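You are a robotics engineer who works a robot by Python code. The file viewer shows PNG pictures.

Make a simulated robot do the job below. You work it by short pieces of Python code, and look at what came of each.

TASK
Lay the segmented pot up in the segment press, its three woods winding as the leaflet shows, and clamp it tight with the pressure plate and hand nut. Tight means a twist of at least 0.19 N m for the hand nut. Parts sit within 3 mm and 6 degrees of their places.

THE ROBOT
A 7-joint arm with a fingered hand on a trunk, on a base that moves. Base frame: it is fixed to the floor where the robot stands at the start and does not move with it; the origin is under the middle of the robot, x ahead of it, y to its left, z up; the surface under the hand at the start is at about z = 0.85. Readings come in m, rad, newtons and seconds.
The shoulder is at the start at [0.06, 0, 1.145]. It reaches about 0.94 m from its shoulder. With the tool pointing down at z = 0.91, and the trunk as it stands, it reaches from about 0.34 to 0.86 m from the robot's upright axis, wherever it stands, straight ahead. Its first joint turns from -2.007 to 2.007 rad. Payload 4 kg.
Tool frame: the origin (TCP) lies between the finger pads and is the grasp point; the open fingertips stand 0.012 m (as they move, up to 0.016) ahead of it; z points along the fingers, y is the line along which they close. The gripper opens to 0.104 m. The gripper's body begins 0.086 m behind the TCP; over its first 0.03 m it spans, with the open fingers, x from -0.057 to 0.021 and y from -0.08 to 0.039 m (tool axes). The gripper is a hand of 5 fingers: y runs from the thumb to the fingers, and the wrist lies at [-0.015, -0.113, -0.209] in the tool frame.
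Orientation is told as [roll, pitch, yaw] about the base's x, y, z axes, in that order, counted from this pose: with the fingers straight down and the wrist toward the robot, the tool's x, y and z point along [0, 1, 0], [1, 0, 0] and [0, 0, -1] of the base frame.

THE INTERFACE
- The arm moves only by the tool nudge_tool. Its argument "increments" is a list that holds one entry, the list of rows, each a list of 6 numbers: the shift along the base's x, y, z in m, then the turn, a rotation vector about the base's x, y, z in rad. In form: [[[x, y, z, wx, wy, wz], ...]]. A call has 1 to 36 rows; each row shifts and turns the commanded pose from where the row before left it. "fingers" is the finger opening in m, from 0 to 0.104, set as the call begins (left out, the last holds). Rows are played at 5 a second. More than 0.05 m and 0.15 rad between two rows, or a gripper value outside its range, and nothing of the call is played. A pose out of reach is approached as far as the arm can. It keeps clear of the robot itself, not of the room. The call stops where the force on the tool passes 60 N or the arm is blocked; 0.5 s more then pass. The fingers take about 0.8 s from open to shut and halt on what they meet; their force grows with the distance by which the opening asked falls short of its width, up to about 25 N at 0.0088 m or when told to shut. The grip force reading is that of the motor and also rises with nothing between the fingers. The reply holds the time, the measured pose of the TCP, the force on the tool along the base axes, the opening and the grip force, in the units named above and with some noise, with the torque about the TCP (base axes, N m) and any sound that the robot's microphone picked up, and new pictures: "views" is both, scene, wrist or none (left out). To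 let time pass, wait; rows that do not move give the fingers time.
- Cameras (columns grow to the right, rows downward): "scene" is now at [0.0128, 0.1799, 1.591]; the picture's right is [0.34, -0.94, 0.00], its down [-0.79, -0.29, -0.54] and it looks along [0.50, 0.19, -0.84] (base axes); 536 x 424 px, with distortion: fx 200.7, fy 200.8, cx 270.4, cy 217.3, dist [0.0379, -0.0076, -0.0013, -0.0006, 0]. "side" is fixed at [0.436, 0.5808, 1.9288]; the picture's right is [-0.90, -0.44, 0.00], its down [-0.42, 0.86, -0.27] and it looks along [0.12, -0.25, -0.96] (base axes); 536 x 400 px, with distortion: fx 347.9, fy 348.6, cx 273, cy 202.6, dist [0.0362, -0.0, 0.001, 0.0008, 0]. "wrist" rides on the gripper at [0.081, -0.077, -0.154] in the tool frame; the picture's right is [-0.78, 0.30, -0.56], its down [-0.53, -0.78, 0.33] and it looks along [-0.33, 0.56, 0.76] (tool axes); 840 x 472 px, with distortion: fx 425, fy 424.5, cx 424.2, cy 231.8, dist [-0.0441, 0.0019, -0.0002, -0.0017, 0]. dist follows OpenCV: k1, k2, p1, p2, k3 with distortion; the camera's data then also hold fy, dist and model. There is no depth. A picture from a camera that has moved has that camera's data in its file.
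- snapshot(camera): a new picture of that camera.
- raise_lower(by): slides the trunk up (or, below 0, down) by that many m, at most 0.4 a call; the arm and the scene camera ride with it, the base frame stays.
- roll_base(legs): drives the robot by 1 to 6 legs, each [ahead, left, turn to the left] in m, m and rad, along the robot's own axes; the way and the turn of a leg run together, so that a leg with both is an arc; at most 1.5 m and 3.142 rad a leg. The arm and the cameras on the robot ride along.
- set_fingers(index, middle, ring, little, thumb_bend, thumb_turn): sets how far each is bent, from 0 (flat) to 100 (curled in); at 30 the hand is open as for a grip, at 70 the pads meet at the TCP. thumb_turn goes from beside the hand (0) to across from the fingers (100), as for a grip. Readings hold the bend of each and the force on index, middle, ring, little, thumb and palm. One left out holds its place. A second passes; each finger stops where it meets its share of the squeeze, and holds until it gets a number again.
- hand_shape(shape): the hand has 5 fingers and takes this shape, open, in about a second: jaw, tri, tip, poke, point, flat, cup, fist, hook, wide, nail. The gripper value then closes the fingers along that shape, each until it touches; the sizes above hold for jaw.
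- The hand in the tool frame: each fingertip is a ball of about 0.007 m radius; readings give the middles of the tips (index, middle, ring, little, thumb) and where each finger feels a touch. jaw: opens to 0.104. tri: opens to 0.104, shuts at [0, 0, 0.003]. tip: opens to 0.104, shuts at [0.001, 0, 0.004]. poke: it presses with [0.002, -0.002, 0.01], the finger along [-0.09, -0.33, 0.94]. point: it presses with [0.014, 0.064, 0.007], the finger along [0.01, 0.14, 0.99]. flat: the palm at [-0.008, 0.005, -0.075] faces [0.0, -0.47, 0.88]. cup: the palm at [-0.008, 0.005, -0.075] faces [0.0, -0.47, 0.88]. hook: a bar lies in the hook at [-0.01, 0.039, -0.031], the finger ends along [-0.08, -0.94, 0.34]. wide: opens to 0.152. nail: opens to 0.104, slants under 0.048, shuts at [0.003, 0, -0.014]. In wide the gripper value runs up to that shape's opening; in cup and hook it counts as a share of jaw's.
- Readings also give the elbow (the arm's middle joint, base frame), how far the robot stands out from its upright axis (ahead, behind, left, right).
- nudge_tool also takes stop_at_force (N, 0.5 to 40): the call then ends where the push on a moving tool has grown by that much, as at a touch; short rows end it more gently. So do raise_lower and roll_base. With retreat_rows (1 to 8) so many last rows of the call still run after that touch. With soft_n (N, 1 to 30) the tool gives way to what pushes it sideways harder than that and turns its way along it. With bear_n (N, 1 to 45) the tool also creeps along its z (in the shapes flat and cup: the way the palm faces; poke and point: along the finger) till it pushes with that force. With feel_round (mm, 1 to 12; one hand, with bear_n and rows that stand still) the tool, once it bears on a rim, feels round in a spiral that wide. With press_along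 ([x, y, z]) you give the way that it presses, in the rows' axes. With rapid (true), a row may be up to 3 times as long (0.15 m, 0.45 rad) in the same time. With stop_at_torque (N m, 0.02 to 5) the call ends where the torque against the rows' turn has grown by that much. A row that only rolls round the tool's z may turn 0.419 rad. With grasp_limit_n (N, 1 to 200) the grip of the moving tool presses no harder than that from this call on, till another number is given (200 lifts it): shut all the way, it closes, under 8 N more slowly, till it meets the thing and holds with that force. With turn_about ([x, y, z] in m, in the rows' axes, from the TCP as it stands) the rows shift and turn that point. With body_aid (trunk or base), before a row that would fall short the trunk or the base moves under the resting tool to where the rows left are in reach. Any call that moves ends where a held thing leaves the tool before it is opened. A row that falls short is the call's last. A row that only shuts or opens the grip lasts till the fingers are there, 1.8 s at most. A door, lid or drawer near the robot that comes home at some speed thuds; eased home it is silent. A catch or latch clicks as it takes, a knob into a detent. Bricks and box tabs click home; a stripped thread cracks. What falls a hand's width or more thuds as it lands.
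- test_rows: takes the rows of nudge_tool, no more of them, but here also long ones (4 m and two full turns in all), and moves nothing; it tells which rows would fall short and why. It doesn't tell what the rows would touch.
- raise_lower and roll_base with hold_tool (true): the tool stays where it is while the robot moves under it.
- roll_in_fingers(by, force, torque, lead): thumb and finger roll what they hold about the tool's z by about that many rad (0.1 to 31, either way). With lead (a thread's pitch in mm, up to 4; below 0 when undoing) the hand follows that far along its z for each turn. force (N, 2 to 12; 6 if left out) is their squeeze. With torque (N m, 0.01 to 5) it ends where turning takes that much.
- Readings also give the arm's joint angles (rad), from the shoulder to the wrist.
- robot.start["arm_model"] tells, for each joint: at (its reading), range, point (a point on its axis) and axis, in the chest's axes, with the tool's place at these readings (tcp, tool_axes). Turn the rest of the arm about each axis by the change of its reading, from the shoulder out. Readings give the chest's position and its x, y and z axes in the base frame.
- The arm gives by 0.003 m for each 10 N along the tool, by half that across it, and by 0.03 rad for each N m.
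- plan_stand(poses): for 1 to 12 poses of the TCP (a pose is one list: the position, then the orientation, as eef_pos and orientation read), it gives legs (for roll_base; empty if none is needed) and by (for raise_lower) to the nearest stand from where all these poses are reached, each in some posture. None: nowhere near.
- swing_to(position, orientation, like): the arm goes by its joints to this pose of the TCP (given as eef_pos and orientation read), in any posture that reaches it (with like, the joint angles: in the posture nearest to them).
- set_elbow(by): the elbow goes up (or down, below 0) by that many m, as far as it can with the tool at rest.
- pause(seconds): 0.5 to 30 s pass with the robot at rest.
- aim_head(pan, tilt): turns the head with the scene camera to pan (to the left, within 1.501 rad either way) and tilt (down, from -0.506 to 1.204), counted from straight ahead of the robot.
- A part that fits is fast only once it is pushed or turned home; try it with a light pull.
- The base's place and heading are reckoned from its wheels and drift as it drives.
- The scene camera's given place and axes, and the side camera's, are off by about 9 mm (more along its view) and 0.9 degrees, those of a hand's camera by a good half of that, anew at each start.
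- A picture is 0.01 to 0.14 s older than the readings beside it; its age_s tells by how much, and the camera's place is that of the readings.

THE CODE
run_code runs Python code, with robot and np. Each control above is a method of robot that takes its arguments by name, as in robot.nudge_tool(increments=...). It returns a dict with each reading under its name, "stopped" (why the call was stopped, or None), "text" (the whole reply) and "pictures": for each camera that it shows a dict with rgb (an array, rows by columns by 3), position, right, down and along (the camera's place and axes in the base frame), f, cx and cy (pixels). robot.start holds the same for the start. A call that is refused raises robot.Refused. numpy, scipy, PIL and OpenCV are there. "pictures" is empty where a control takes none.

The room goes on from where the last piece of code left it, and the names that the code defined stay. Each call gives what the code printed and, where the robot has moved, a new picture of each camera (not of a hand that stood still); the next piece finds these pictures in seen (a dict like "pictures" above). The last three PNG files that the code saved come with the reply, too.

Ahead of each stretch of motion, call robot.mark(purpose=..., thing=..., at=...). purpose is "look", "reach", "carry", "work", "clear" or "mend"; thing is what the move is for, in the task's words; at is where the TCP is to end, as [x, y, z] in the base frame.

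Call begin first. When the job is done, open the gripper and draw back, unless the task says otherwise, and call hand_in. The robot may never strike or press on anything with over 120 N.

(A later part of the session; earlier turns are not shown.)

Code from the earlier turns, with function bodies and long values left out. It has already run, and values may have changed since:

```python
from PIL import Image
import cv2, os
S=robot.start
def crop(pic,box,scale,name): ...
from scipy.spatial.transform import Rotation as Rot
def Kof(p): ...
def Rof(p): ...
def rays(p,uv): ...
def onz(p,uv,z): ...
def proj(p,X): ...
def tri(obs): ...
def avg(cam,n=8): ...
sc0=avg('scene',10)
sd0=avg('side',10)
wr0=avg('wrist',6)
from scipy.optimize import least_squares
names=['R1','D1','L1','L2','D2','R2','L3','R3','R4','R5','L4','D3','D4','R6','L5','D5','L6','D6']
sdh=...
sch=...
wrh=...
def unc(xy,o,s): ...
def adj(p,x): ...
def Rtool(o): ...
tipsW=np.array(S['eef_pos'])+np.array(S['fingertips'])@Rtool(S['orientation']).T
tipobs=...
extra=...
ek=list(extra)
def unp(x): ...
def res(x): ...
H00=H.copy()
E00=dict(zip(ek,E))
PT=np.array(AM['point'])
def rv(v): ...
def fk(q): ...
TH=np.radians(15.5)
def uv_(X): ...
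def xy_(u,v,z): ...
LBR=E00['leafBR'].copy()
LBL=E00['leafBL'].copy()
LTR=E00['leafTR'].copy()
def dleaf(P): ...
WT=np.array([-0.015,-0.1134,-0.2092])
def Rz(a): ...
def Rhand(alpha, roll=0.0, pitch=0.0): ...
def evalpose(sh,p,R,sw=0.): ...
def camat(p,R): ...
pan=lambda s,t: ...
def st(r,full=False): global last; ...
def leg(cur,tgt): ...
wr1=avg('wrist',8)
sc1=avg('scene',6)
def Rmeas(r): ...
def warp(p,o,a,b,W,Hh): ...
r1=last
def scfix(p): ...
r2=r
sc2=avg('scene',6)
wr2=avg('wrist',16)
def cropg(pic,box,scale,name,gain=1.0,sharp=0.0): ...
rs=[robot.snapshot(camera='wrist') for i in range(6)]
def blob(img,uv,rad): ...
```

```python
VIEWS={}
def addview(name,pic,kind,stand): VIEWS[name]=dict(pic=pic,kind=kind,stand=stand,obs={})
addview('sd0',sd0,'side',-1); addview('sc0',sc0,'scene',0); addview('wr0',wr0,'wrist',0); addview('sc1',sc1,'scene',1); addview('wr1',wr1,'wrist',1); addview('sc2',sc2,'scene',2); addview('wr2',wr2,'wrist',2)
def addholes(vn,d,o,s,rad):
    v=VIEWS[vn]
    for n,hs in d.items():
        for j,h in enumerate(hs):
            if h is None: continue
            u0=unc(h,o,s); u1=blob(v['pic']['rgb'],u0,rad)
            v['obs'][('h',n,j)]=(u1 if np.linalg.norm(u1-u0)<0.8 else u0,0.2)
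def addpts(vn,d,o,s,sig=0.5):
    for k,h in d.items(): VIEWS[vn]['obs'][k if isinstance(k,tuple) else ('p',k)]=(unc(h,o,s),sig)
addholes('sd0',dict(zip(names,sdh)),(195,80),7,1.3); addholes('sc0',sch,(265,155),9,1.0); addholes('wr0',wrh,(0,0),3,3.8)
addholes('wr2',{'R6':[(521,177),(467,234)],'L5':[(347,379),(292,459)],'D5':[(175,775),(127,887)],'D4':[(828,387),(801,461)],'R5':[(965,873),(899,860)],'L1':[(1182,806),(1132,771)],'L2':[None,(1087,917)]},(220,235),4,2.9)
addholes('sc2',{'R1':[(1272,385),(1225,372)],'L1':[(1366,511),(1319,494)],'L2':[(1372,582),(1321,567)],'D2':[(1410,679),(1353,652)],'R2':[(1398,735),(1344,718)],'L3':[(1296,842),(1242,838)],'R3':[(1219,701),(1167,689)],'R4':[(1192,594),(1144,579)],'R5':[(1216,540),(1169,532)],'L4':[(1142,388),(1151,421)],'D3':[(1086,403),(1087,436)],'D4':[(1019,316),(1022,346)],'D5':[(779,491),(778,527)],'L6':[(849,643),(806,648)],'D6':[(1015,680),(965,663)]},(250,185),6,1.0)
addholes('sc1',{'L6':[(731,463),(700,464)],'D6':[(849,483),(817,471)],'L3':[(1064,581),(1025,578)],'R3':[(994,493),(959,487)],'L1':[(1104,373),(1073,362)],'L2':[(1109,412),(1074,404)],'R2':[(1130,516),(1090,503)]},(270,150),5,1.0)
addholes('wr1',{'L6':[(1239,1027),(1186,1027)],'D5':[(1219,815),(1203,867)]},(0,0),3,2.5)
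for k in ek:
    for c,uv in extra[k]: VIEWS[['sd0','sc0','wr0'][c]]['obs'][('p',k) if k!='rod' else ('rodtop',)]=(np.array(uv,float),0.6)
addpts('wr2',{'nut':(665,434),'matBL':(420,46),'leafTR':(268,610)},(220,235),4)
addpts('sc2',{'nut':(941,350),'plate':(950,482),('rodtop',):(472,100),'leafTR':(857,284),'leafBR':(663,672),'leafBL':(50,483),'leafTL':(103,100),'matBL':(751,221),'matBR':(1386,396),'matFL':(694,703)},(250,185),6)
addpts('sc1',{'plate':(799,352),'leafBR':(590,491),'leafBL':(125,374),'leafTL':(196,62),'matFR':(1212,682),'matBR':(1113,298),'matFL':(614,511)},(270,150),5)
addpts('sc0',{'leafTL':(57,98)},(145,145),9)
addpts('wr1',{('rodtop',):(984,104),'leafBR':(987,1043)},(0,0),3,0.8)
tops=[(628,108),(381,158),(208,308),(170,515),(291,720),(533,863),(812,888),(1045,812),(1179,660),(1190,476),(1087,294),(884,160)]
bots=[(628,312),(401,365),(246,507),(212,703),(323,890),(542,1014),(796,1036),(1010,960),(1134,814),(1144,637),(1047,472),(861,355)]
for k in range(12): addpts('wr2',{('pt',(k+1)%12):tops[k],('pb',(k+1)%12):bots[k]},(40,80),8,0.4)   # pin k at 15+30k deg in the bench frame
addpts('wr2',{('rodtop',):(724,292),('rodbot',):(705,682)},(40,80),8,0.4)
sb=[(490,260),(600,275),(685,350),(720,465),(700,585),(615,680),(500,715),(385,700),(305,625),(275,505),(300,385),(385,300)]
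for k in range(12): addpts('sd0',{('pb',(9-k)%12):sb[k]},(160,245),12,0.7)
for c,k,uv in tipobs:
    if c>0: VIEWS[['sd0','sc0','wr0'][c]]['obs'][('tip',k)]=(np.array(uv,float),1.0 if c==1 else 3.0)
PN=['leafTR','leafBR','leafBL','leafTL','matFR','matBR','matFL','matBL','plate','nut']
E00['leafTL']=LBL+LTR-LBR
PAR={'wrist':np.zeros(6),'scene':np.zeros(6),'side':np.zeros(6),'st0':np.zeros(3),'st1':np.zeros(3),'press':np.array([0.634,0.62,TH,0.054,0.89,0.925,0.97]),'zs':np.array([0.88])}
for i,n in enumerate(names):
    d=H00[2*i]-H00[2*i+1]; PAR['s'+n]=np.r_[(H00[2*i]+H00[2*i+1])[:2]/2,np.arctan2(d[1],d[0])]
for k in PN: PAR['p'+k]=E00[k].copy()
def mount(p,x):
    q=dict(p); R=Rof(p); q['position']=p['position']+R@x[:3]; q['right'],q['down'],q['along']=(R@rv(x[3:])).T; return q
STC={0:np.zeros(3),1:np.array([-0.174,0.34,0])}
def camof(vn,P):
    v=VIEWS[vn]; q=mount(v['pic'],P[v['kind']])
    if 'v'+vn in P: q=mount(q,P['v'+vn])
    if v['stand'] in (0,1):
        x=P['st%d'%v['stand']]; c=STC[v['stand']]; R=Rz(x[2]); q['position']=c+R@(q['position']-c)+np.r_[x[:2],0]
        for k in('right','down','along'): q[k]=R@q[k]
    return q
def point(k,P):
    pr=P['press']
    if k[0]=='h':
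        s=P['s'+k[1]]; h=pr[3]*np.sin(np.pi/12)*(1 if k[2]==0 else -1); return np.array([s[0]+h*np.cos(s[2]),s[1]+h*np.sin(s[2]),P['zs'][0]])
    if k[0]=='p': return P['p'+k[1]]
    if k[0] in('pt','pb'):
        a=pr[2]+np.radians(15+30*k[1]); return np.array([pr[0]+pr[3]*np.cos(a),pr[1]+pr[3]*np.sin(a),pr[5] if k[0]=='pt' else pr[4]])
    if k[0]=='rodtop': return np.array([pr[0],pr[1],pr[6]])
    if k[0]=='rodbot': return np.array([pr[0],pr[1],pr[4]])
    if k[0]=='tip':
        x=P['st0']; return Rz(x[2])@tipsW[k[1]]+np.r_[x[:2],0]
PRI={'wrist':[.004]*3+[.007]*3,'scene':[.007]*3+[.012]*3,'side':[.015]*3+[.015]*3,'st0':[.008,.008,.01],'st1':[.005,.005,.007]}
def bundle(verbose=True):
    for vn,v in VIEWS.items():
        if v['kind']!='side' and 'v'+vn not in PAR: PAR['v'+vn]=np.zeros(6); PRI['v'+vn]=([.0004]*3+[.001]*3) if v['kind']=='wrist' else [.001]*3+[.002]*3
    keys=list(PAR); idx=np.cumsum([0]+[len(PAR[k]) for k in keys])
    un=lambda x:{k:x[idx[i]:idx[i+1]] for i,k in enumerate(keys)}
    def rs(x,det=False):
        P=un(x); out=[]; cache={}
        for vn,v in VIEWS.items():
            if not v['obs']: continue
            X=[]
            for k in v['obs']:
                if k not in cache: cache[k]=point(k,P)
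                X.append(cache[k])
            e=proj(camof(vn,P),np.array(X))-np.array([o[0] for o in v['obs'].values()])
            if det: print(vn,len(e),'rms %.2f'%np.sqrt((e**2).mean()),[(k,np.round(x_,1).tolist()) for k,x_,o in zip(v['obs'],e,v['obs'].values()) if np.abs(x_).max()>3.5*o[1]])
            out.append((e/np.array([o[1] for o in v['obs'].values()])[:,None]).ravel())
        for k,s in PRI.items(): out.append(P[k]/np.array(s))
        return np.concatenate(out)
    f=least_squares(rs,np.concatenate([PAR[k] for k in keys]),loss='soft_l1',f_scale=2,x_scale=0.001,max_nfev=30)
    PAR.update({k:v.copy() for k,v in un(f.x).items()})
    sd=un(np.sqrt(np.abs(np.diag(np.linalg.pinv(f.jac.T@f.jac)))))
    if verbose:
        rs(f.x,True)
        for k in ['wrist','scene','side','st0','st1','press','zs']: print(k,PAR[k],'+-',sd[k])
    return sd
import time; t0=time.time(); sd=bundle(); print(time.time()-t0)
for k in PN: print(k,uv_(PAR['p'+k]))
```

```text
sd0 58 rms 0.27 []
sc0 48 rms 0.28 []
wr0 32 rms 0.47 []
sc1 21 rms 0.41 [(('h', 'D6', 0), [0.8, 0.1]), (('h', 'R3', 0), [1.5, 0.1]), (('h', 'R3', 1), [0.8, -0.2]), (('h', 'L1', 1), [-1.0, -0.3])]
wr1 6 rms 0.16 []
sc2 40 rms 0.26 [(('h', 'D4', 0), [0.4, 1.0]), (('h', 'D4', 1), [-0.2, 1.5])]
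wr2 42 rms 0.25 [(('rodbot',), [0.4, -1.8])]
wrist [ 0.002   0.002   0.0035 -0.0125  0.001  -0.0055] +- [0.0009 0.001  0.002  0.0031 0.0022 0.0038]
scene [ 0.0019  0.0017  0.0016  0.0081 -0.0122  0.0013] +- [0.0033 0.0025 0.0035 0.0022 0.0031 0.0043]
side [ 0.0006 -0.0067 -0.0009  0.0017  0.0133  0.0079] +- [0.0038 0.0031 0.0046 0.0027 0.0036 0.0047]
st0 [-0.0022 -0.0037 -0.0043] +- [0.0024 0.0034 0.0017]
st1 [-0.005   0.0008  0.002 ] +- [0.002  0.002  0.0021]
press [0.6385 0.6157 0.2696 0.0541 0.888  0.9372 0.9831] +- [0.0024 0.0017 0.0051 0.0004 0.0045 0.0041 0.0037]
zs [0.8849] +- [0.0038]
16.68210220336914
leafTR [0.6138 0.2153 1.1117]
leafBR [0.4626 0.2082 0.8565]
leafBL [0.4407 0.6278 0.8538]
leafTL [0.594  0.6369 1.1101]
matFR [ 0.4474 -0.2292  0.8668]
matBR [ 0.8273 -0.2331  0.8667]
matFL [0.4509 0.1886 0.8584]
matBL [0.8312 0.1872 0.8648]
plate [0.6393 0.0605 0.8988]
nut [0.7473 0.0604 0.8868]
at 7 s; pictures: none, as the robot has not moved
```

```python
def cam(vn): return camof(vn,PAR)
def topview(c,cen,ang,w,h,z,ppm=10000):
    ex=np.array([np.cos(ang),np.sin(ang),0]); ey=np.array([-np.sin(ang),np.cos(ang),0])
    o=np.array([cen[0],cen[1],z])-ex*w/2+ey*h/2
    return warp(c,o,ex*w,-ey*h,int(w*ppm)+1,int(h*ppm)+1)
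zs=PAR['zs'][0]
ims=[topview(cam('wr0'),PAR['s'+n],PAR['s'+n][2],0.09,0.05,zs) for n in ['L3','R3','R4','L2']]
Image.fromarray(np.vstack([np.hstack(ims[:2]),np.hstack(ims[2:])])).save('a.png')
Image.fromarray(topview(cam('wr0'),xy_(0.64,-0.06,0),TH-np.pi/2,0.36,0.40,zs,3500)).save('b.png')
print(cam('wr0')['position'],[ (n,PAR['s'+n]) for n in ['L3','R3','R4','L2']])
```

```text
[ 0.3975 -0.0025  1.2871] [('L3', array([ 0.4961,  0.0218, -1.0291])), ('R3', array([ 0.5559,  0.0713, -1.1921])), ('R4', array([ 0.6171,  0.0967, -1.3118])), ('L2', array([ 0.6905,  0.0104, -1.3073]))]
at 7 s; pictures: a.png, b.png
```

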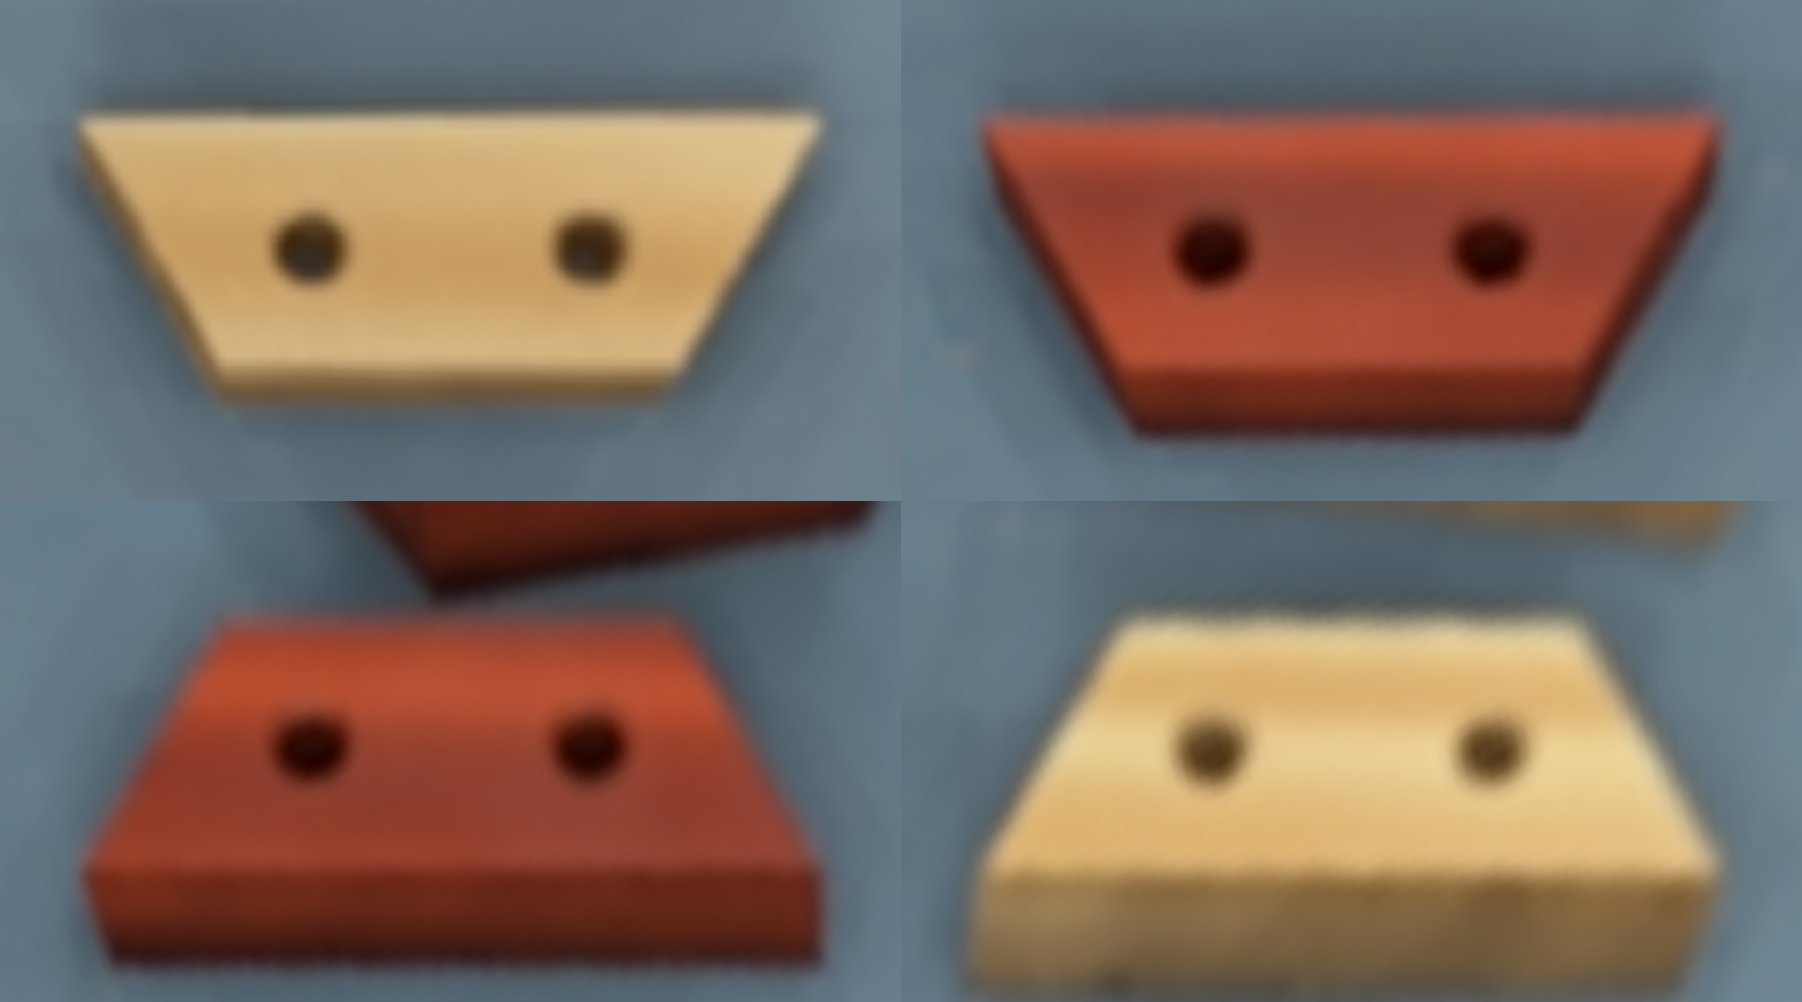

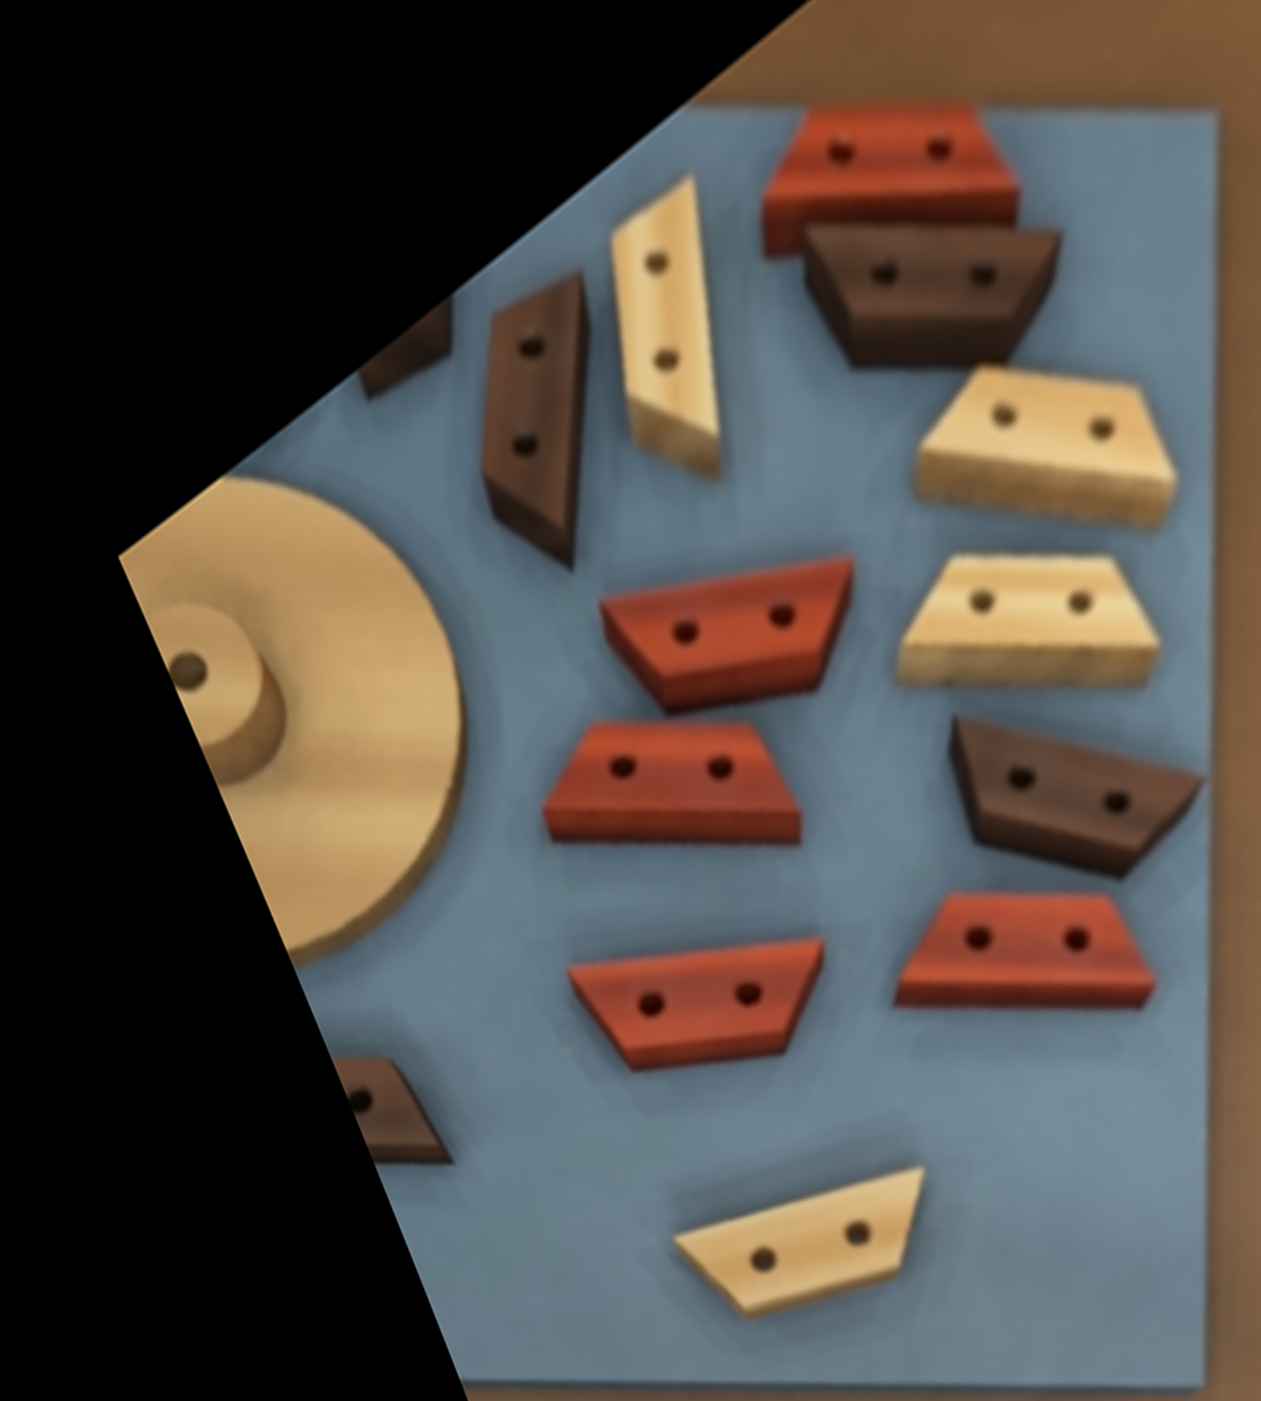

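```python
LBR,LBL,LTR=PAR['pleafBR'].copy(),PAR['pleafBL'].copy(),PAR['pleafTR'].copy()
# poses as 6-vectors: x,y,z, alpha (deg, bench frame, TCP->wrist, unwrapped), roll, pitch
def Rp(P): return Rhand(P[3]+np.degrees(TH),P[4],P[5])
def pose(p,al,roll=0.,pitch=0.): return np.r_[p,al,roll,pitch]
def pose_of(p,R,al0):
    f=least_squares(lambda a:Rot.from_matrix(Rp(np.r_[0,0,0,a]).T@R).as_rotvec(),[al0,0,0]); return np.r_[p,f.x]
def meas(r=None):
    r=r or last; return pose_of(np.array(r['eef_pos']),Rmeas(r),CMD[3])
CMD=pose(np.array(r2['eef_pos']),180.); CMD=meas(r2); print(CMD)
def path(way,v=0.04,w=0.13,rad=0.05,acc=0.35,start=None):
    W=[np.array(CMD if start is None else start,float)]+[np.array(x,float) for x in way]
    def dist(a,b): return max(np.linalg.norm(a[:3]-b[:3])/v,np.radians(np.linalg.norm(a[3:]-b[3:]))/w)
    D=[W[0]]
    for i in range(1,len(W)-1):
        la=max(np.linalg.norm(W[i][:3]-W[i-1][:3]),1e-6); lb=max(np.linalg.norm(W[i+1][:3]-W[i][:3]),1e-6)
        A=W[i]+(W[i-1]-W[i])*min(0.5,rad/la); B=W[i]+(W[i+1]-W[i])*min(0.5,rad/lb)
        D+= [D[-1]+(A-D[-1])*t for t in np.linspace(0,1,20)[1:]]
        D+= [(1-t)**2*A+2*t*(1-t)*W[i]+t*t*B for t in np.linspace(0,1,20)[1:]]
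    D+=[D[-1]+(W[-1]-D[-1])*t for t in np.linspace(0,1,20)[1:]]
    D=np.array(D); s=np.r_[0,np.cumsum([dist(D[i],D[i+1])+1e-9 for i in range(len(D)-1)])]
    n=max(1,int(np.ceil(s[-1])))
    while True:
        sp=np.minimum(1,acc*np.minimum(np.arange(1,n+1),np.arange(n,0,-1)))
        if sp.sum()>=s[-1]: break
        n+=1
    ss=np.r_[0,np.cumsum(sp)]*s[-1]/sp.sum()
    return np.array([np.interp(ss,s,D[:,k]) for k in range(6)]).T
def rows_of(PP):
    return [[float(x) for x in np.r_[PP[i+1][:3]-PP[i][:3],Rot.from_matrix(Rp(PP[i+1])@Rp(PP[i]).T).as_rotvec()]] for i in range(len(PP)-1)]
def shoulder(r=None):
    r=r or last; return np.array(r['chest position'])+np.array(r['chest axes']).T@PT[1]
def clear(PP,sw=0.):
    e=np.array([evalpose(shoulder(),P[:3],Rp(P),sw) for P in PP]); return np.round([e[:,0].min(),e[:,1].max(),e[:,2].max()],3)
def armclear(r=None):
    r=r or last; e=np.array(r['elbow']); w=np.array(r['eef_pos'])+Rmeas(r)@WT
    return round(dleaf(e+(w-e)*np.linspace(0,1,30)[:,None]).min()-0.04,3)
def play(PP,hold=0,**kw):
    global CMD
    rows=rows_of(PP)+[[0.]*6]*hold; assert len(rows)<=36,len(rows)
    r=robot.nudge_tool(increments=[rows],**kw); st(r)
    CMD=PP[-1].copy()
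    if r['stopped']: CMD=meas(r); print(r['text'].split('\n')[0])
    print('   err',np.round((meas(r)-PP[-1])*[1000,1000,1000,1,1,1],1),'q',np.round(np.degrees(r['joint angles'])).astype(int),'arm-leaflet',armclear(r),'chest z',r['chest position'][2])
    return r
def mark(purpose,thing,P): robot.mark(purpose=purpose,thing=thing,at=[float(x) for x in P[:3]])
pr=PAR['press']; RA=pr[3]*np.cos(np.pi/12)
for z in (0.906,0.946):
  for typ in ('TO','TI'):
    for roll in (0,20):
        out=[]
        for th in range(0,360,30):
            a=np.radians(th)+TH; p=np.r_[pr[:2],z]+RA*np.array([np.cos(a),np.sin(a),0])
            c,L,j6=evalpose(shoulder(),p,Rhand(np.degrees(a)+(0 if typ=='TO' else 180),roll))
            out.append('%3d:%3d/%3d/%3d'%(th,max(c*1000,-99),L*1000,j6))
        print(z,typ,roll,' '.join(out))
# long (outer) side of each segment, as a direction in the bench frame
OUT0={'R1':180,'D1':0,'L1':180,'L2':180,'D2':0,'R2':180,'L3':0,'R3':0,'R4':180,'R5':0,'L4':270,'D3':270,'D4':90,'R6':90,'L5':270,'D5':90,'L6':0,'D6':180}
def wrap(a,c=0): return (a-c+180)%360-180+c
def segout(n):
    a=np.degrees(PAR['s'+n][2]-TH)+90
    return (a if abs(wrap(a-OUT0[n]))<90 else a+180)%360
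for n in names: print(n,uv_(np.r_[PAR['s'+n][:2],0])[:2],round(segout(n)))
```

```text
[  0.568    0.3791   1.235  180.0274   0.1146   0.1146]
0.906 TO 0   0:-99/739/  0  30:-99/732/  0  60: 54/692/101  90: 77/624/ 74 120: 36/541/ 51 150:-10/464/ 30 180:-28/419/ 19 210: -3/432/ 19 240: 28/493/ 33 270: 72/576/ 55 300:103/655/ 80 330:-99/712/  0
0.906 TO 20   0:-99/729/  0  30:-99/750/  0  60:-99/736/  0  90: 54/688/101 120: 66/614/ 73 150: 19/526/ 49 180:-25/448/ 31 210:-36/411/ 24 240: -4/436/ 26 270: 50/508/ 40 300: 98/596/ 63 330: 85/675/ 90
0.906 TI 0   0: 59/516/  8  30: 68/525/ 11  60: 77/549/ 31  90: 77/581/ 50 120: 96/610/ 68 150:107/631/ 83 180:104/639/ 90 210:101/631/ 89 240: 96/611/ 79 270: 85/581/ 64 300: 70/550/ 46 330: 60/525/ 27
0.906 TI 20   0: 56/539/ 28  30: 41/508/ 12  60: 41/498/ 17  90: 54/513/ 34 120: 77/547/ 53 150: 99/589/ 72 180:104/627/ 88 210: 98/653/ 98 240: 91/661/ 98 270: 92/649/ 87 300: 90/621/ 69 330: 76/581/ 49
0.946 TO 0   0:-99/733/  0  30:-99/726/  0  60: 90/685/102  90:103/617/ 76 120: 58/533/ 53 150:  9/454/ 31 180: -4/409/ 16 210: -3/422/ 17 240:  9/485/ 34 270: 59/569/ 57 300:130/648/ 82 330:-99/706/  0
0.946 TO 20   0:-99/723/  0  30:-99/744/  0  60:-99/730/  0  90: 88/682/102 120: 91/606/ 75 150: 38/517/ 51 180: -5/437/ 31 210:-13/399/ 20 240: -7/425/ 23 270: 30/499/ 41 300: 99/588/ 64 330:115/668/ 91
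0.946 TI 0   0: 79/508/  8  30: 88/517/ 12  60: 65/541/ 32  90: 65/573/ 52 120: 86/603/ 70 150:123/624/ 85 180:120/632/ 92 210:119/625/ 91 240:120/604/ 81 270:108/573/ 66 300: 92/542/ 48 330: 80/517/ 28
0.946 TI 20   0: 77/531/ 29  30: 60/499/ 10  60: 41/489/ 15  90: 34/504/ 34 120: 57/538/ 54 150:106/581/ 74 180:119/620/ 90 210:124/646/100 240:120/654/ 99 270:119/642/ 89 300:115/613/ 71 330: 99/573/ 50
R1 [ 0.7964 -0.1342] 182
D1 [ 0.7613 -0.1467] 359
L1 [ 0.7196 -0.1807] 173
L2 [ 0.6681 -0.1745] 180
D2 [ 0.614  -0.1853] 346
R2 [ 0.5716 -0.1734] 179
L3 [ 0.4839 -0.1116] 16
R3 [ 0.5548 -0.0799] 6
R4 [ 0.6205 -0.0718] 179
R5 [ 0.6621 -0.0895] 10
L4 [ 0.7511 -0.069 ] 276
D3 [ 0.7267 -0.0312] 266
D4 [0.7772 0.0076] 89
R6 [0.7867 0.1454] 73
L5 [0.7011 0.1655] 262
D5 [0.5869 0.1568] 94
L6 [0.5067 0.1227] 25
D6 [0.5255 0.0314] 179
at 7 s; pictures: none, as the robot has not moved
```

```python
zs=PAR['zs'][0]
G=pose(np.r_[PAR['sL3'][:2],zs+0.001],segout('L3')+180)
Hv=G.copy(); Hv[2]+=0.06
PP=path([pose(np.r_[xy_(0.53,-0.03,0)[:2],1.12],192),Hv],rad=0.08)
print(len(PP),clear(PP)); print(robot.test_rows(increments=[rows_of(PP)])['text'])
mark('reach','light segment, ring 1',G)
r=st(robot.hand_shape(shape='tri'),True); wtri=avg('wrist',3)
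r=play(PP,fingers=0.045); print(r['fingertips'],r['bend'])
wr3=avg('wrist',8); sc3=avg('scene',6); sd3=avg('side',6); r3=r
cropg(wtri,(300,100,700,472),3,'a.png',1.3); cropg(wr3,(260,130,660,472),3,'b.png',1.3)
```

```text
16 [ 0.134  0.474 47.351]
every row is in reach
fingertips at the last pose, as now bent (base frame): [[0.541, 0.055, 0.944], [0.551, 0.041, 0.943], [0.56, 0.027, 0.947], [0.566, 0.013, 0.966], [0.444, -0.01, 0.945]]
t 7.7 stop None pos [0.5677, 0.379, 1.2353] ori [-0.1  0.1 15.5] F [-0.3, 0.2, 0.4] T [0.0, 0.03, -0.02] w 0.102 gf 0.1
t: 7.7
eef_pos: [0.5677, 0.379, 1.2353]
orientation: [-0.002, 0.002, 0.271]
contact_force: [-0.3, 0.2, 0.4]
torque: [0.0, 0.03, -0.02]
gripper_width: 0.102
gripper_force: 0.1
shape: tri
bend: [31.0, 30.0, 92.0, 92.0, 30.0, 97.0]
finger forces: [0.0, 0.0, 0.0, 0.0, 0.0, 0.0]
fingertips: [[0.0091, 0.0581, 0.0034], [-0.0091, 0.0591, 0.004], [-0.025, -0.0073, -0.05], [-0.0373, -0.0084, -0.0547], [-0.0002, -0.0588, 0.0025]]
joint angles: [-0.017, -0.012, -0.302, 2.018, 0.332, 0.534, -0.52]
elbow: [0.1466, 0.3378, 1.5965]
trunk travel left (down, up): [-0.823, 0.167]
robot x, y, heading: [0.0878, 0.3202, 0.271]
stands out: [0.551, 0.276, 0.276, 0.276]
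chest position: [0.0905, 0.3229, 1.2419]
chest axes: [[0.9631, 0.2692, -0.0007], [-0.2692, 0.9631, -0.0005], [0.0005, 0.0006, 1.0]]
head pan, tilt: [0.351, 1.002]
t 12.0 stop None pos [0.4956, 0.0199, 0.9475] ori [ 0.1 -0.1 31. ] F [0.1, -0.4, -0.8] T [0.02, 0.0, 0.01] w 0.0452 gf 0.0
   err [-0.5 -1.9  1.6 -0.  -0.1 -0.1] q [  54   56  -25   95   75   60 -140] arm-leaflet 0.355 chest z 1.2434
[[0.0091, 0.0295, 0.0035], [-0.0088, 0.0298, 0.004], [-0.0255, -0.0072, -0.0552], [-0.036, -0.0075, -0.0613], [-0.0004, -0.031, 0.0032]] [53.0, 53.0, 95.0, 96.0, 52.0, 100.0]
at 12 s; pictures: scene, wrist, side, a.png, b.png
```

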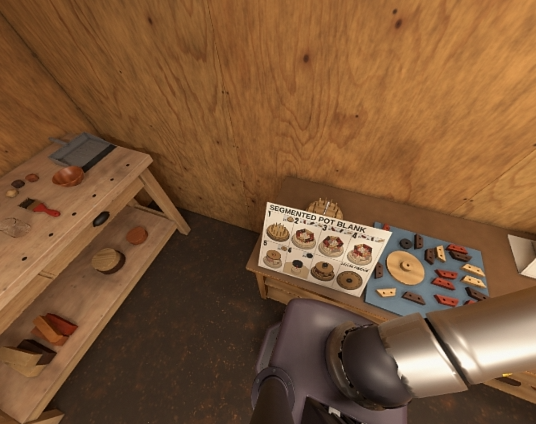

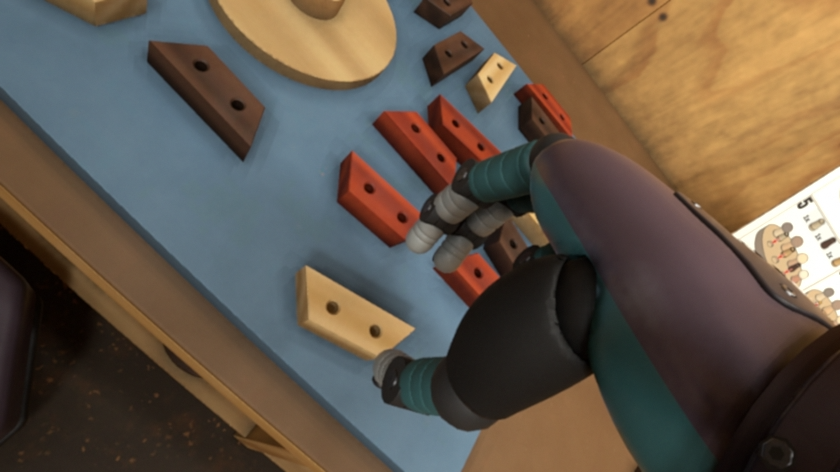

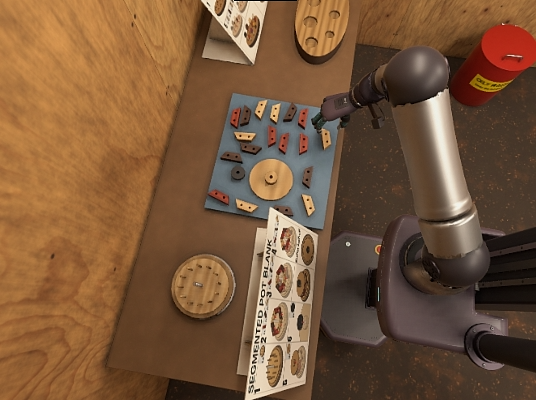

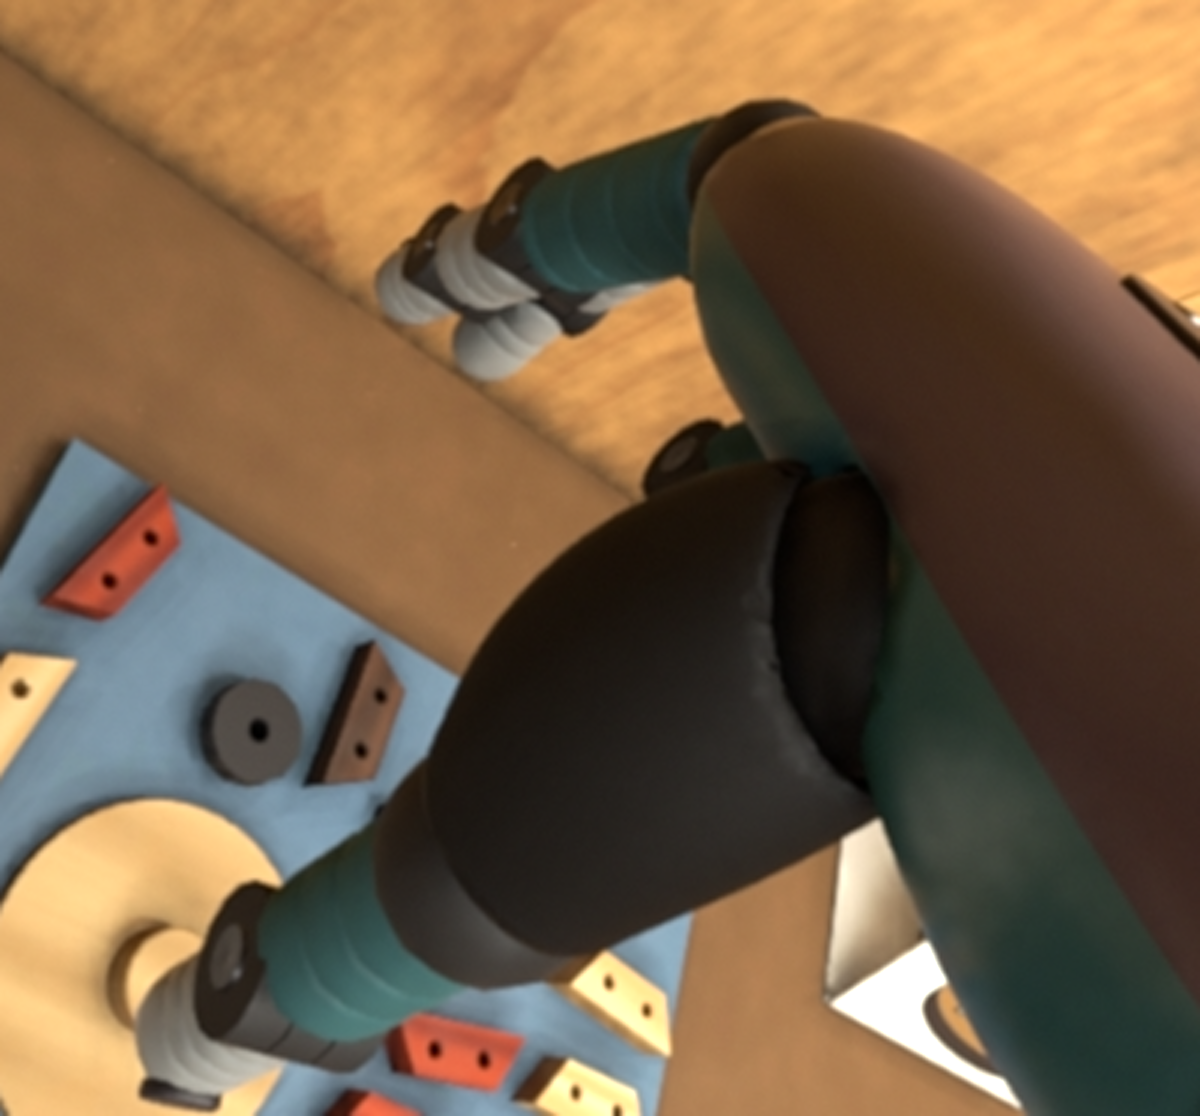

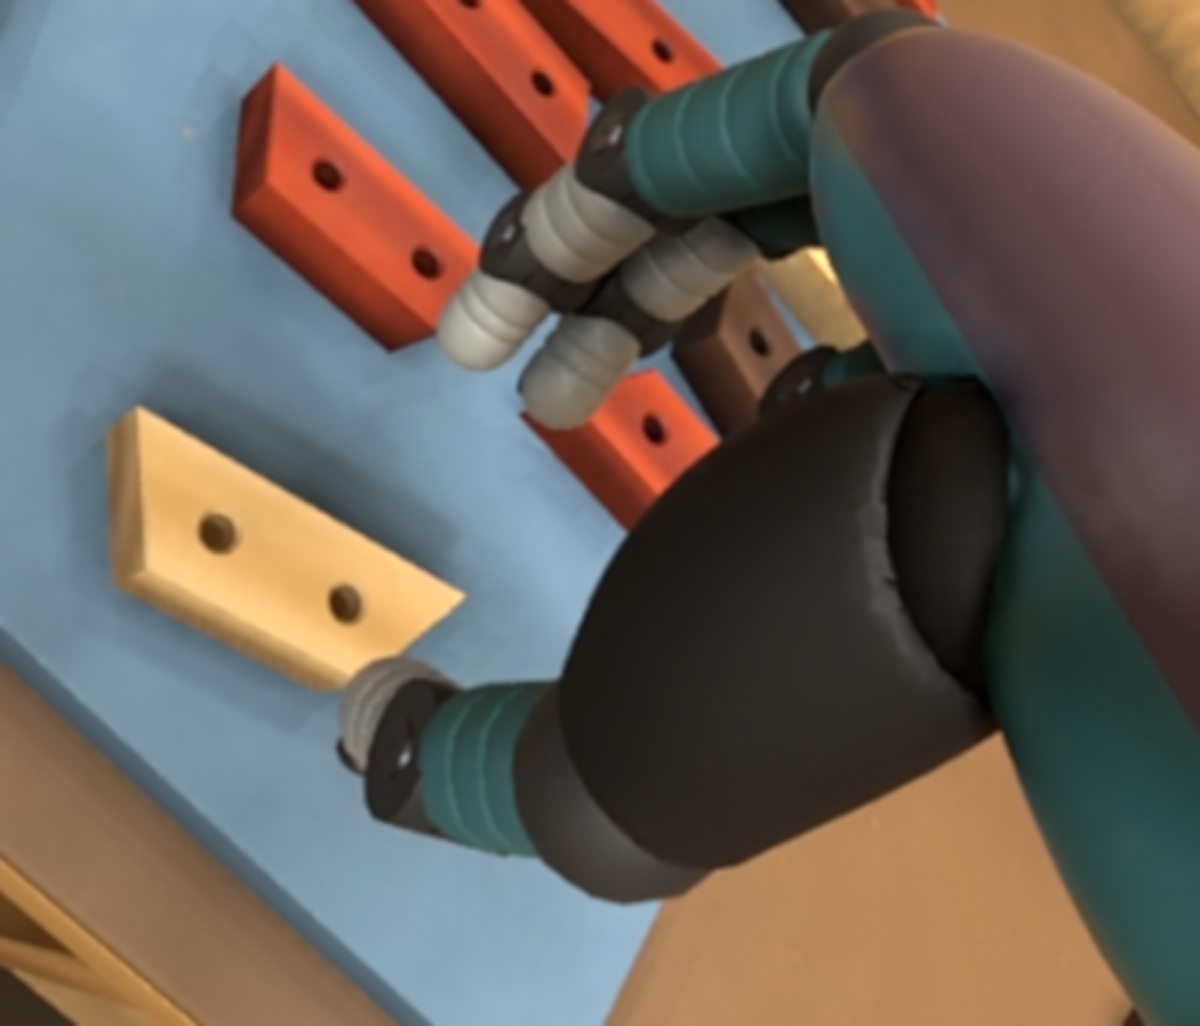

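```python
def autoholes(vn,lst,tol=9,sig=0.2):
    v=VIEWS[vn]; c=cam(vn); out=[]
    for n,j in lst:
        X=point(('h',n,j),PAR); u0=proj(c,X)[0]; dist=np.linalg.norm(X-c['position']); rad=0.0035*c['f']/dist
        g=cv2.GaussianBlur(np.asarray(v['pic']['rgb'],np.float32)[...,0],(0,0),rad*0.5); g2=cv2.GaussianBlur(g,(0,0),rad*1.2); d=(g-g2)/(g2+10)
        x0,y0=int(round(u0[0])),int(round(u0[1])); w=d[y0-tol:y0+tol+1,x0-tol:x0+tol+1]; iy,ix=np.unravel_index(w.argmin(),w.shape)
        u1=blob(v['pic']['rgb'],(x0-tol+ix,y0-tol+iy),rad); v['obs'][('h',n,j)]=(u1,sig); out.append((n,j,np.round(u1,1).tolist(),np.round(u1-u0,1).tolist()))
    print(out)
addview('wr3',wr3,'wrist',2)
autoholes('wr3',[('L3',0),('L3',1),('R3',0),('R3',1),('D6',0),('D6',1),('R4',0),('R4',1),('R2',1),('D2',1),('L4',0),('L4',1),('D3',0),('D3',1),('R5',0)],tol=5,sig=0.3)
sd=bundle()
# camera in the tool frame, averaged over the readings
def camtool():
    Ps=[];Rs=[]
    for r_,w_ in CT:
        R=Rmeas(r_); q=mount(w_,PAR['wrist']); Ps.append(R.T@(q['position']-r_['eef_pos'])); Rs.append(R.T@Rof(q))
    return np.mean(Ps,0),Rot.from_matrix(np.array(Rs)).mean().as_matrix()
CT=[(S,wr0),(r1,wr1),(r2,wr2),(r3,wr3)]
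PCT,RCT=camtool(); print(PCT)
ct=camat(np.zeros(3),np.eye(3))
def onx(uv,x):
    d=rays(ct,uv); t=(x-PCT[0])/d[:,0]; return PCT+d*t[:,None]
print(proj(ct,r3['fingertips']))
f3=lambda p:[unc(q,(260,130),3) for q in p]
print('index PIP,DIP',onx(f3([(610,135),(505,232)]),0.018)); print('thumb IP',onx(f3([(403,752)]),0.008))
print('thumb axis',onx(f3([(470,770),(540,775),(620,785),(750,620),(890,540)]),0.003))
print('thumb outer',onx(f3([(375,815),(450,848),(530,857),(600,900),(700,880),(850,805),(995,730)]),0.003))
```

```text
[('L3', 0, [374.6, 331.0], [0.5, -0.4]), ('L3', 1, [332.1, 307.5], [0.6, -0.4]), ('R3', 0, [401.8, 217.5], [0.6, -0.4]), ('R3', 1, [368.8, 188.1], [0.3, -0.4]), ('D6', 0, [236.9, 104.9], [0.4, -0.7]), ('D6', 1, [200.2, 65.9], [0.2, -0.5]), ('R4', 0, [440.2, 157.6], [0.4, -0.7]), ('R4', 1, [414.8, 128.3], [0.4, -0.7]), ('R2', 1, [477.4, 273.0], [0.5, -0.4]), ('D2', 1, [512.5, 244.0], [0.5, -0.6]), ('L4', 0, [499.6, 66.1], [0.3, -0.7]), ('L4', 1, [489.6, 79.5], [0.1, -0.9]), ('D3', 0, [463.9, 44.9], [0.4, -0.6]), ('D3', 1, [447.9, 53.9], [0.2, -0.7]), ('R5', 0, [480.5, 146.3], [0.5, -0.7])]
sd0 58 rms 0.27 []
sc0 48 rms 0.28 []
wr0 32 rms 0.46 []
sc1 21 rms 0.41 [(('h', 'D6', 0), [0.8, 0.1]), (('h', 'R3', 0), [1.5, 0.1]), (('h', 'R3', 1), [0.8, -0.1]), (('h', 'L1', 1), [-1.0, -0.3])]
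wr1 6 rms 0.15 []
sc2 40 rms 0.26 [(('h', 'D4', 0), [0.4, 1.0]), (('h', 'D4', 1), [-0.2, 1.5])]
wr2 42 rms 0.25 [(('rodbot',), [0.4, -1.8])]
wr3 15 rms 0.08 []
wrist [ 0.0021  0.002   0.0037 -0.0126  0.0004 -0.0058] +- [0.0008 0.0009 0.0019 0.0014 0.0016 0.002 ]
scene [ 0.0025  0.0015  0.0017  0.0077 -0.0128  0.001 ] +- [0.0021 0.002  0.0023 0.0021 0.0022 0.0023]
side [-0.0001 -0.0071 -0.0002  0.0015  0.014   0.0071] +- [0.0035 0.003  0.0025 0.0026 0.003  0.0023]
st0 [-0.0019 -0.0039 -0.0036] +- [0.0009 0.0011 0.0013]
st1 [-0.0048  0.0003  0.0022] +- [0.001  0.0016 0.0021]
press [0.6382 0.6154 0.2701 0.0541 0.8883 0.9375 0.9833] +- [0.0017 0.0012 0.0026 0.0001 0.002  0.0019 0.0019]
zs [0.8852] +- [0.0016]
[ 0.0762 -0.0755 -0.1514]
[[417.1351 238.9257]
 [445.5818 258.3119]
 [555.1748 323.6567]
 [589.1052 335.4666]
 [389.1855 371.0611]]
index PIP,DIP [[ 0.018   0.0407 -0.0367]
 [ 0.018   0.0336 -0.0154]]
thumb IP [[ 0.008  -0.0396 -0.0197]]
thumb axis [[ 0.003  -0.0399 -0.0266]
 [ 0.003  -0.041  -0.0403]
 [ 0.003  -0.0425 -0.0537]
 [ 0.003  -0.0275 -0.0666]
 [ 0.003  -0.0223 -0.0819]]
thumb outer [[ 0.003  -0.0447 -0.0085]
 [ 0.003  -0.0485 -0.0276]
 [ 0.003  -0.0493 -0.0426]
 [ 0.003  -0.0529 -0.055 ]
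 [ 0.003  -0.0509 -0.0673]
 [ 0.003  -0.045  -0.082 ]
 [ 0.003  -0.0401 -0.0942]]
at 12 s; pictures: none, as the robot has not moved
```

```python
print(wr2['position'],wtri['position'],np.degrees(Rot.from_matrix(Rof(wr2).T@Rof(wtri)).as_rotvec()))
# image shift between those two pictures (arm at rest)
A=cv2.cvtColor(wr2['rgb'][60:300,10:330].astype(np.float32),cv2.COLOR_RGB2GRAY); B_=cv2.cvtColor(wtri['rgb'][60:300,10:330].astype(np.float32),cv2.COLOR_RGB2GRAY)
print(cv2.phaseCorrelate(A,B_), proj(wtri,[point(('rodtop',),PAR)])-proj(wr2,[point(('rodtop',),PAR)]))
for r_,w_ in CT:
    R=Rmeas(r_); print(R.T@(w_['position']-r_['eef_pos']),np.degrees(Rot.from_matrix(R.T@Rof(w_)).as_rotvec()))
print({k:PAR[k] for k in PAR if k.startswith('vwr')})
print('middle PIP',onx(f3([(770,225),(650,315)]),-0.009))
print(r3['text'])
```

```text
[0.4724 0.4352 1.3887] [0.472  0.4351 1.3889] [0.0247 0.0298 0.0201]
((-0.01131749730504339, 0.011370202847402311), 1.003397670785586) [[-0.0138  0.0896]]
[ 0.0807 -0.0766 -0.1535] [-38.7214  38.5217 143.6311]
[ 0.0802 -0.0762 -0.1537] [-38.6936  38.5496 143.5871]
[ 0.0793 -0.0774 -0.1537] [-38.4471  38.6733 143.5132]
[ 0.0802 -0.0765 -0.1542] [-38.6287  38.3793 143.7623]
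{'vwr0': array([ 0.0001,  0.    ,  0.    ,  0.0001, -0.0001, -0.0001]), 'vwr1': array([-0.    , -0.    ,  0.    , -0.    , -0.0001,  0.0002]), 'vwr2': array([ 0.    , -0.    , -0.0001, -0.0001,  0.0003, -0.0005]), 'vwr3': array([-0.0001, -0.    ,  0.0001, -0.0002, -0.0002,  0.0002])}
middle PIP [[-0.009   0.0431 -0.0398]
 [-0.009   0.0364 -0.0162]]
t: 12.0
eef_pos: [0.4956, 0.0199, 0.9475]
orientation: [0.002, -0.001, 0.541]
contact_force: [0.1, -0.4, -0.8]
torque: [0.02, 0.0, 0.01]
gripper_width: 0.0452
gripper_force: 0.0
shape: tri
bend: [53.0, 53.0, 95.0, 96.0, 52.0, 100.0]
finger forces: [0.0, 0.1, 0.0, 0.1, 0.1, 0.0]
fingertips: [[0.0091, 0.0295, 0.0035], [-0.0088, 0.0298, 0.004], [-0.0255, -0.0072, -0.0552], [-0.036, -0.0075, -0.0613], [-0.0004, -0.031, 0.0032]]
joint angles: [0.944, 0.977, -0.428, 1.658, 1.306, 1.049, -2.45]
elbow: [0.3782, 0.16, 1.4404]
joints allow a turn about the tool's z of: [6.283, -2.443]
trunk travel left (down, up): [-0.823, 0.167]
robot x, y, heading: [0.0878, 0.3202, 0.271]
stands out: [0.376, 0.276, 0.276, 0.504]
chest position: [0.0917, 0.3205, 1.2434]
chest axes: [[0.9631, 0.2692, -0.0009], [-0.2692, 0.9631, 0.001], [0.0011, -0.0007, 1.0]]
head pan, tilt: [0.351, 1.002]
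at 12 s; pictures: none, as the robot has not moved
```

```python
def xdir(al): a=np.radians(al-90)+TH; return np.array([np.cos(a),np.sin(a),0])
def ydir(al): a=np.radians(al+180)+TH; return np.array([np.cos(a),np.sin(a),0])
def grasp_pose(n,al,roll,off,dz=-0.003):
    return pose(np.r_[PAR['s'+n][:2],PAR['zs'][0]+dz]+xdir(al)*off,al,roll)
CMD=meas(r3)
G=grasp_pose('L3',segout('L3')+180,10,0.005)
W1=G.copy(); W1[2]+=0.022
r=play(path([W1,G],v=0.015,w=0.06,rad=0.01),stop_at_force=4,fingers=0.040)
wr4=avg('wrist',6); r4=r; print(r['fingertips'],r['finger forces'])
cropg(wr4,(260,170,620,472),3,'a.png',1.2)
```

```text
t 15.1 stop None pos [0.4922, 0.0256, 0.8818] ori [-9.9 -0.2 31. ] F [0.2, 0.3, 0.9] T [0.0, 0.0, -0.02] w 0.0397 gf 0.1
   err [-1.4 -0.6 -0.4 -0.1 -0.1 -0.2] q [  57   62  -19  100   92   51 -165] arm-leaflet 0.334 chest z 1.2432
[[0.0088, 0.0273, 0.0042], [-0.0093, 0.0279, 0.004], [-0.0255, -0.0072, -0.0552], [-0.036, -0.0075, -0.0613], [0.0, -0.0283, 0.0024]] [0.4, 0.0, 0.0, 0.0, 0.1, 0.1]
at 15 s; pictures: scene, wrist, side, a.png
```

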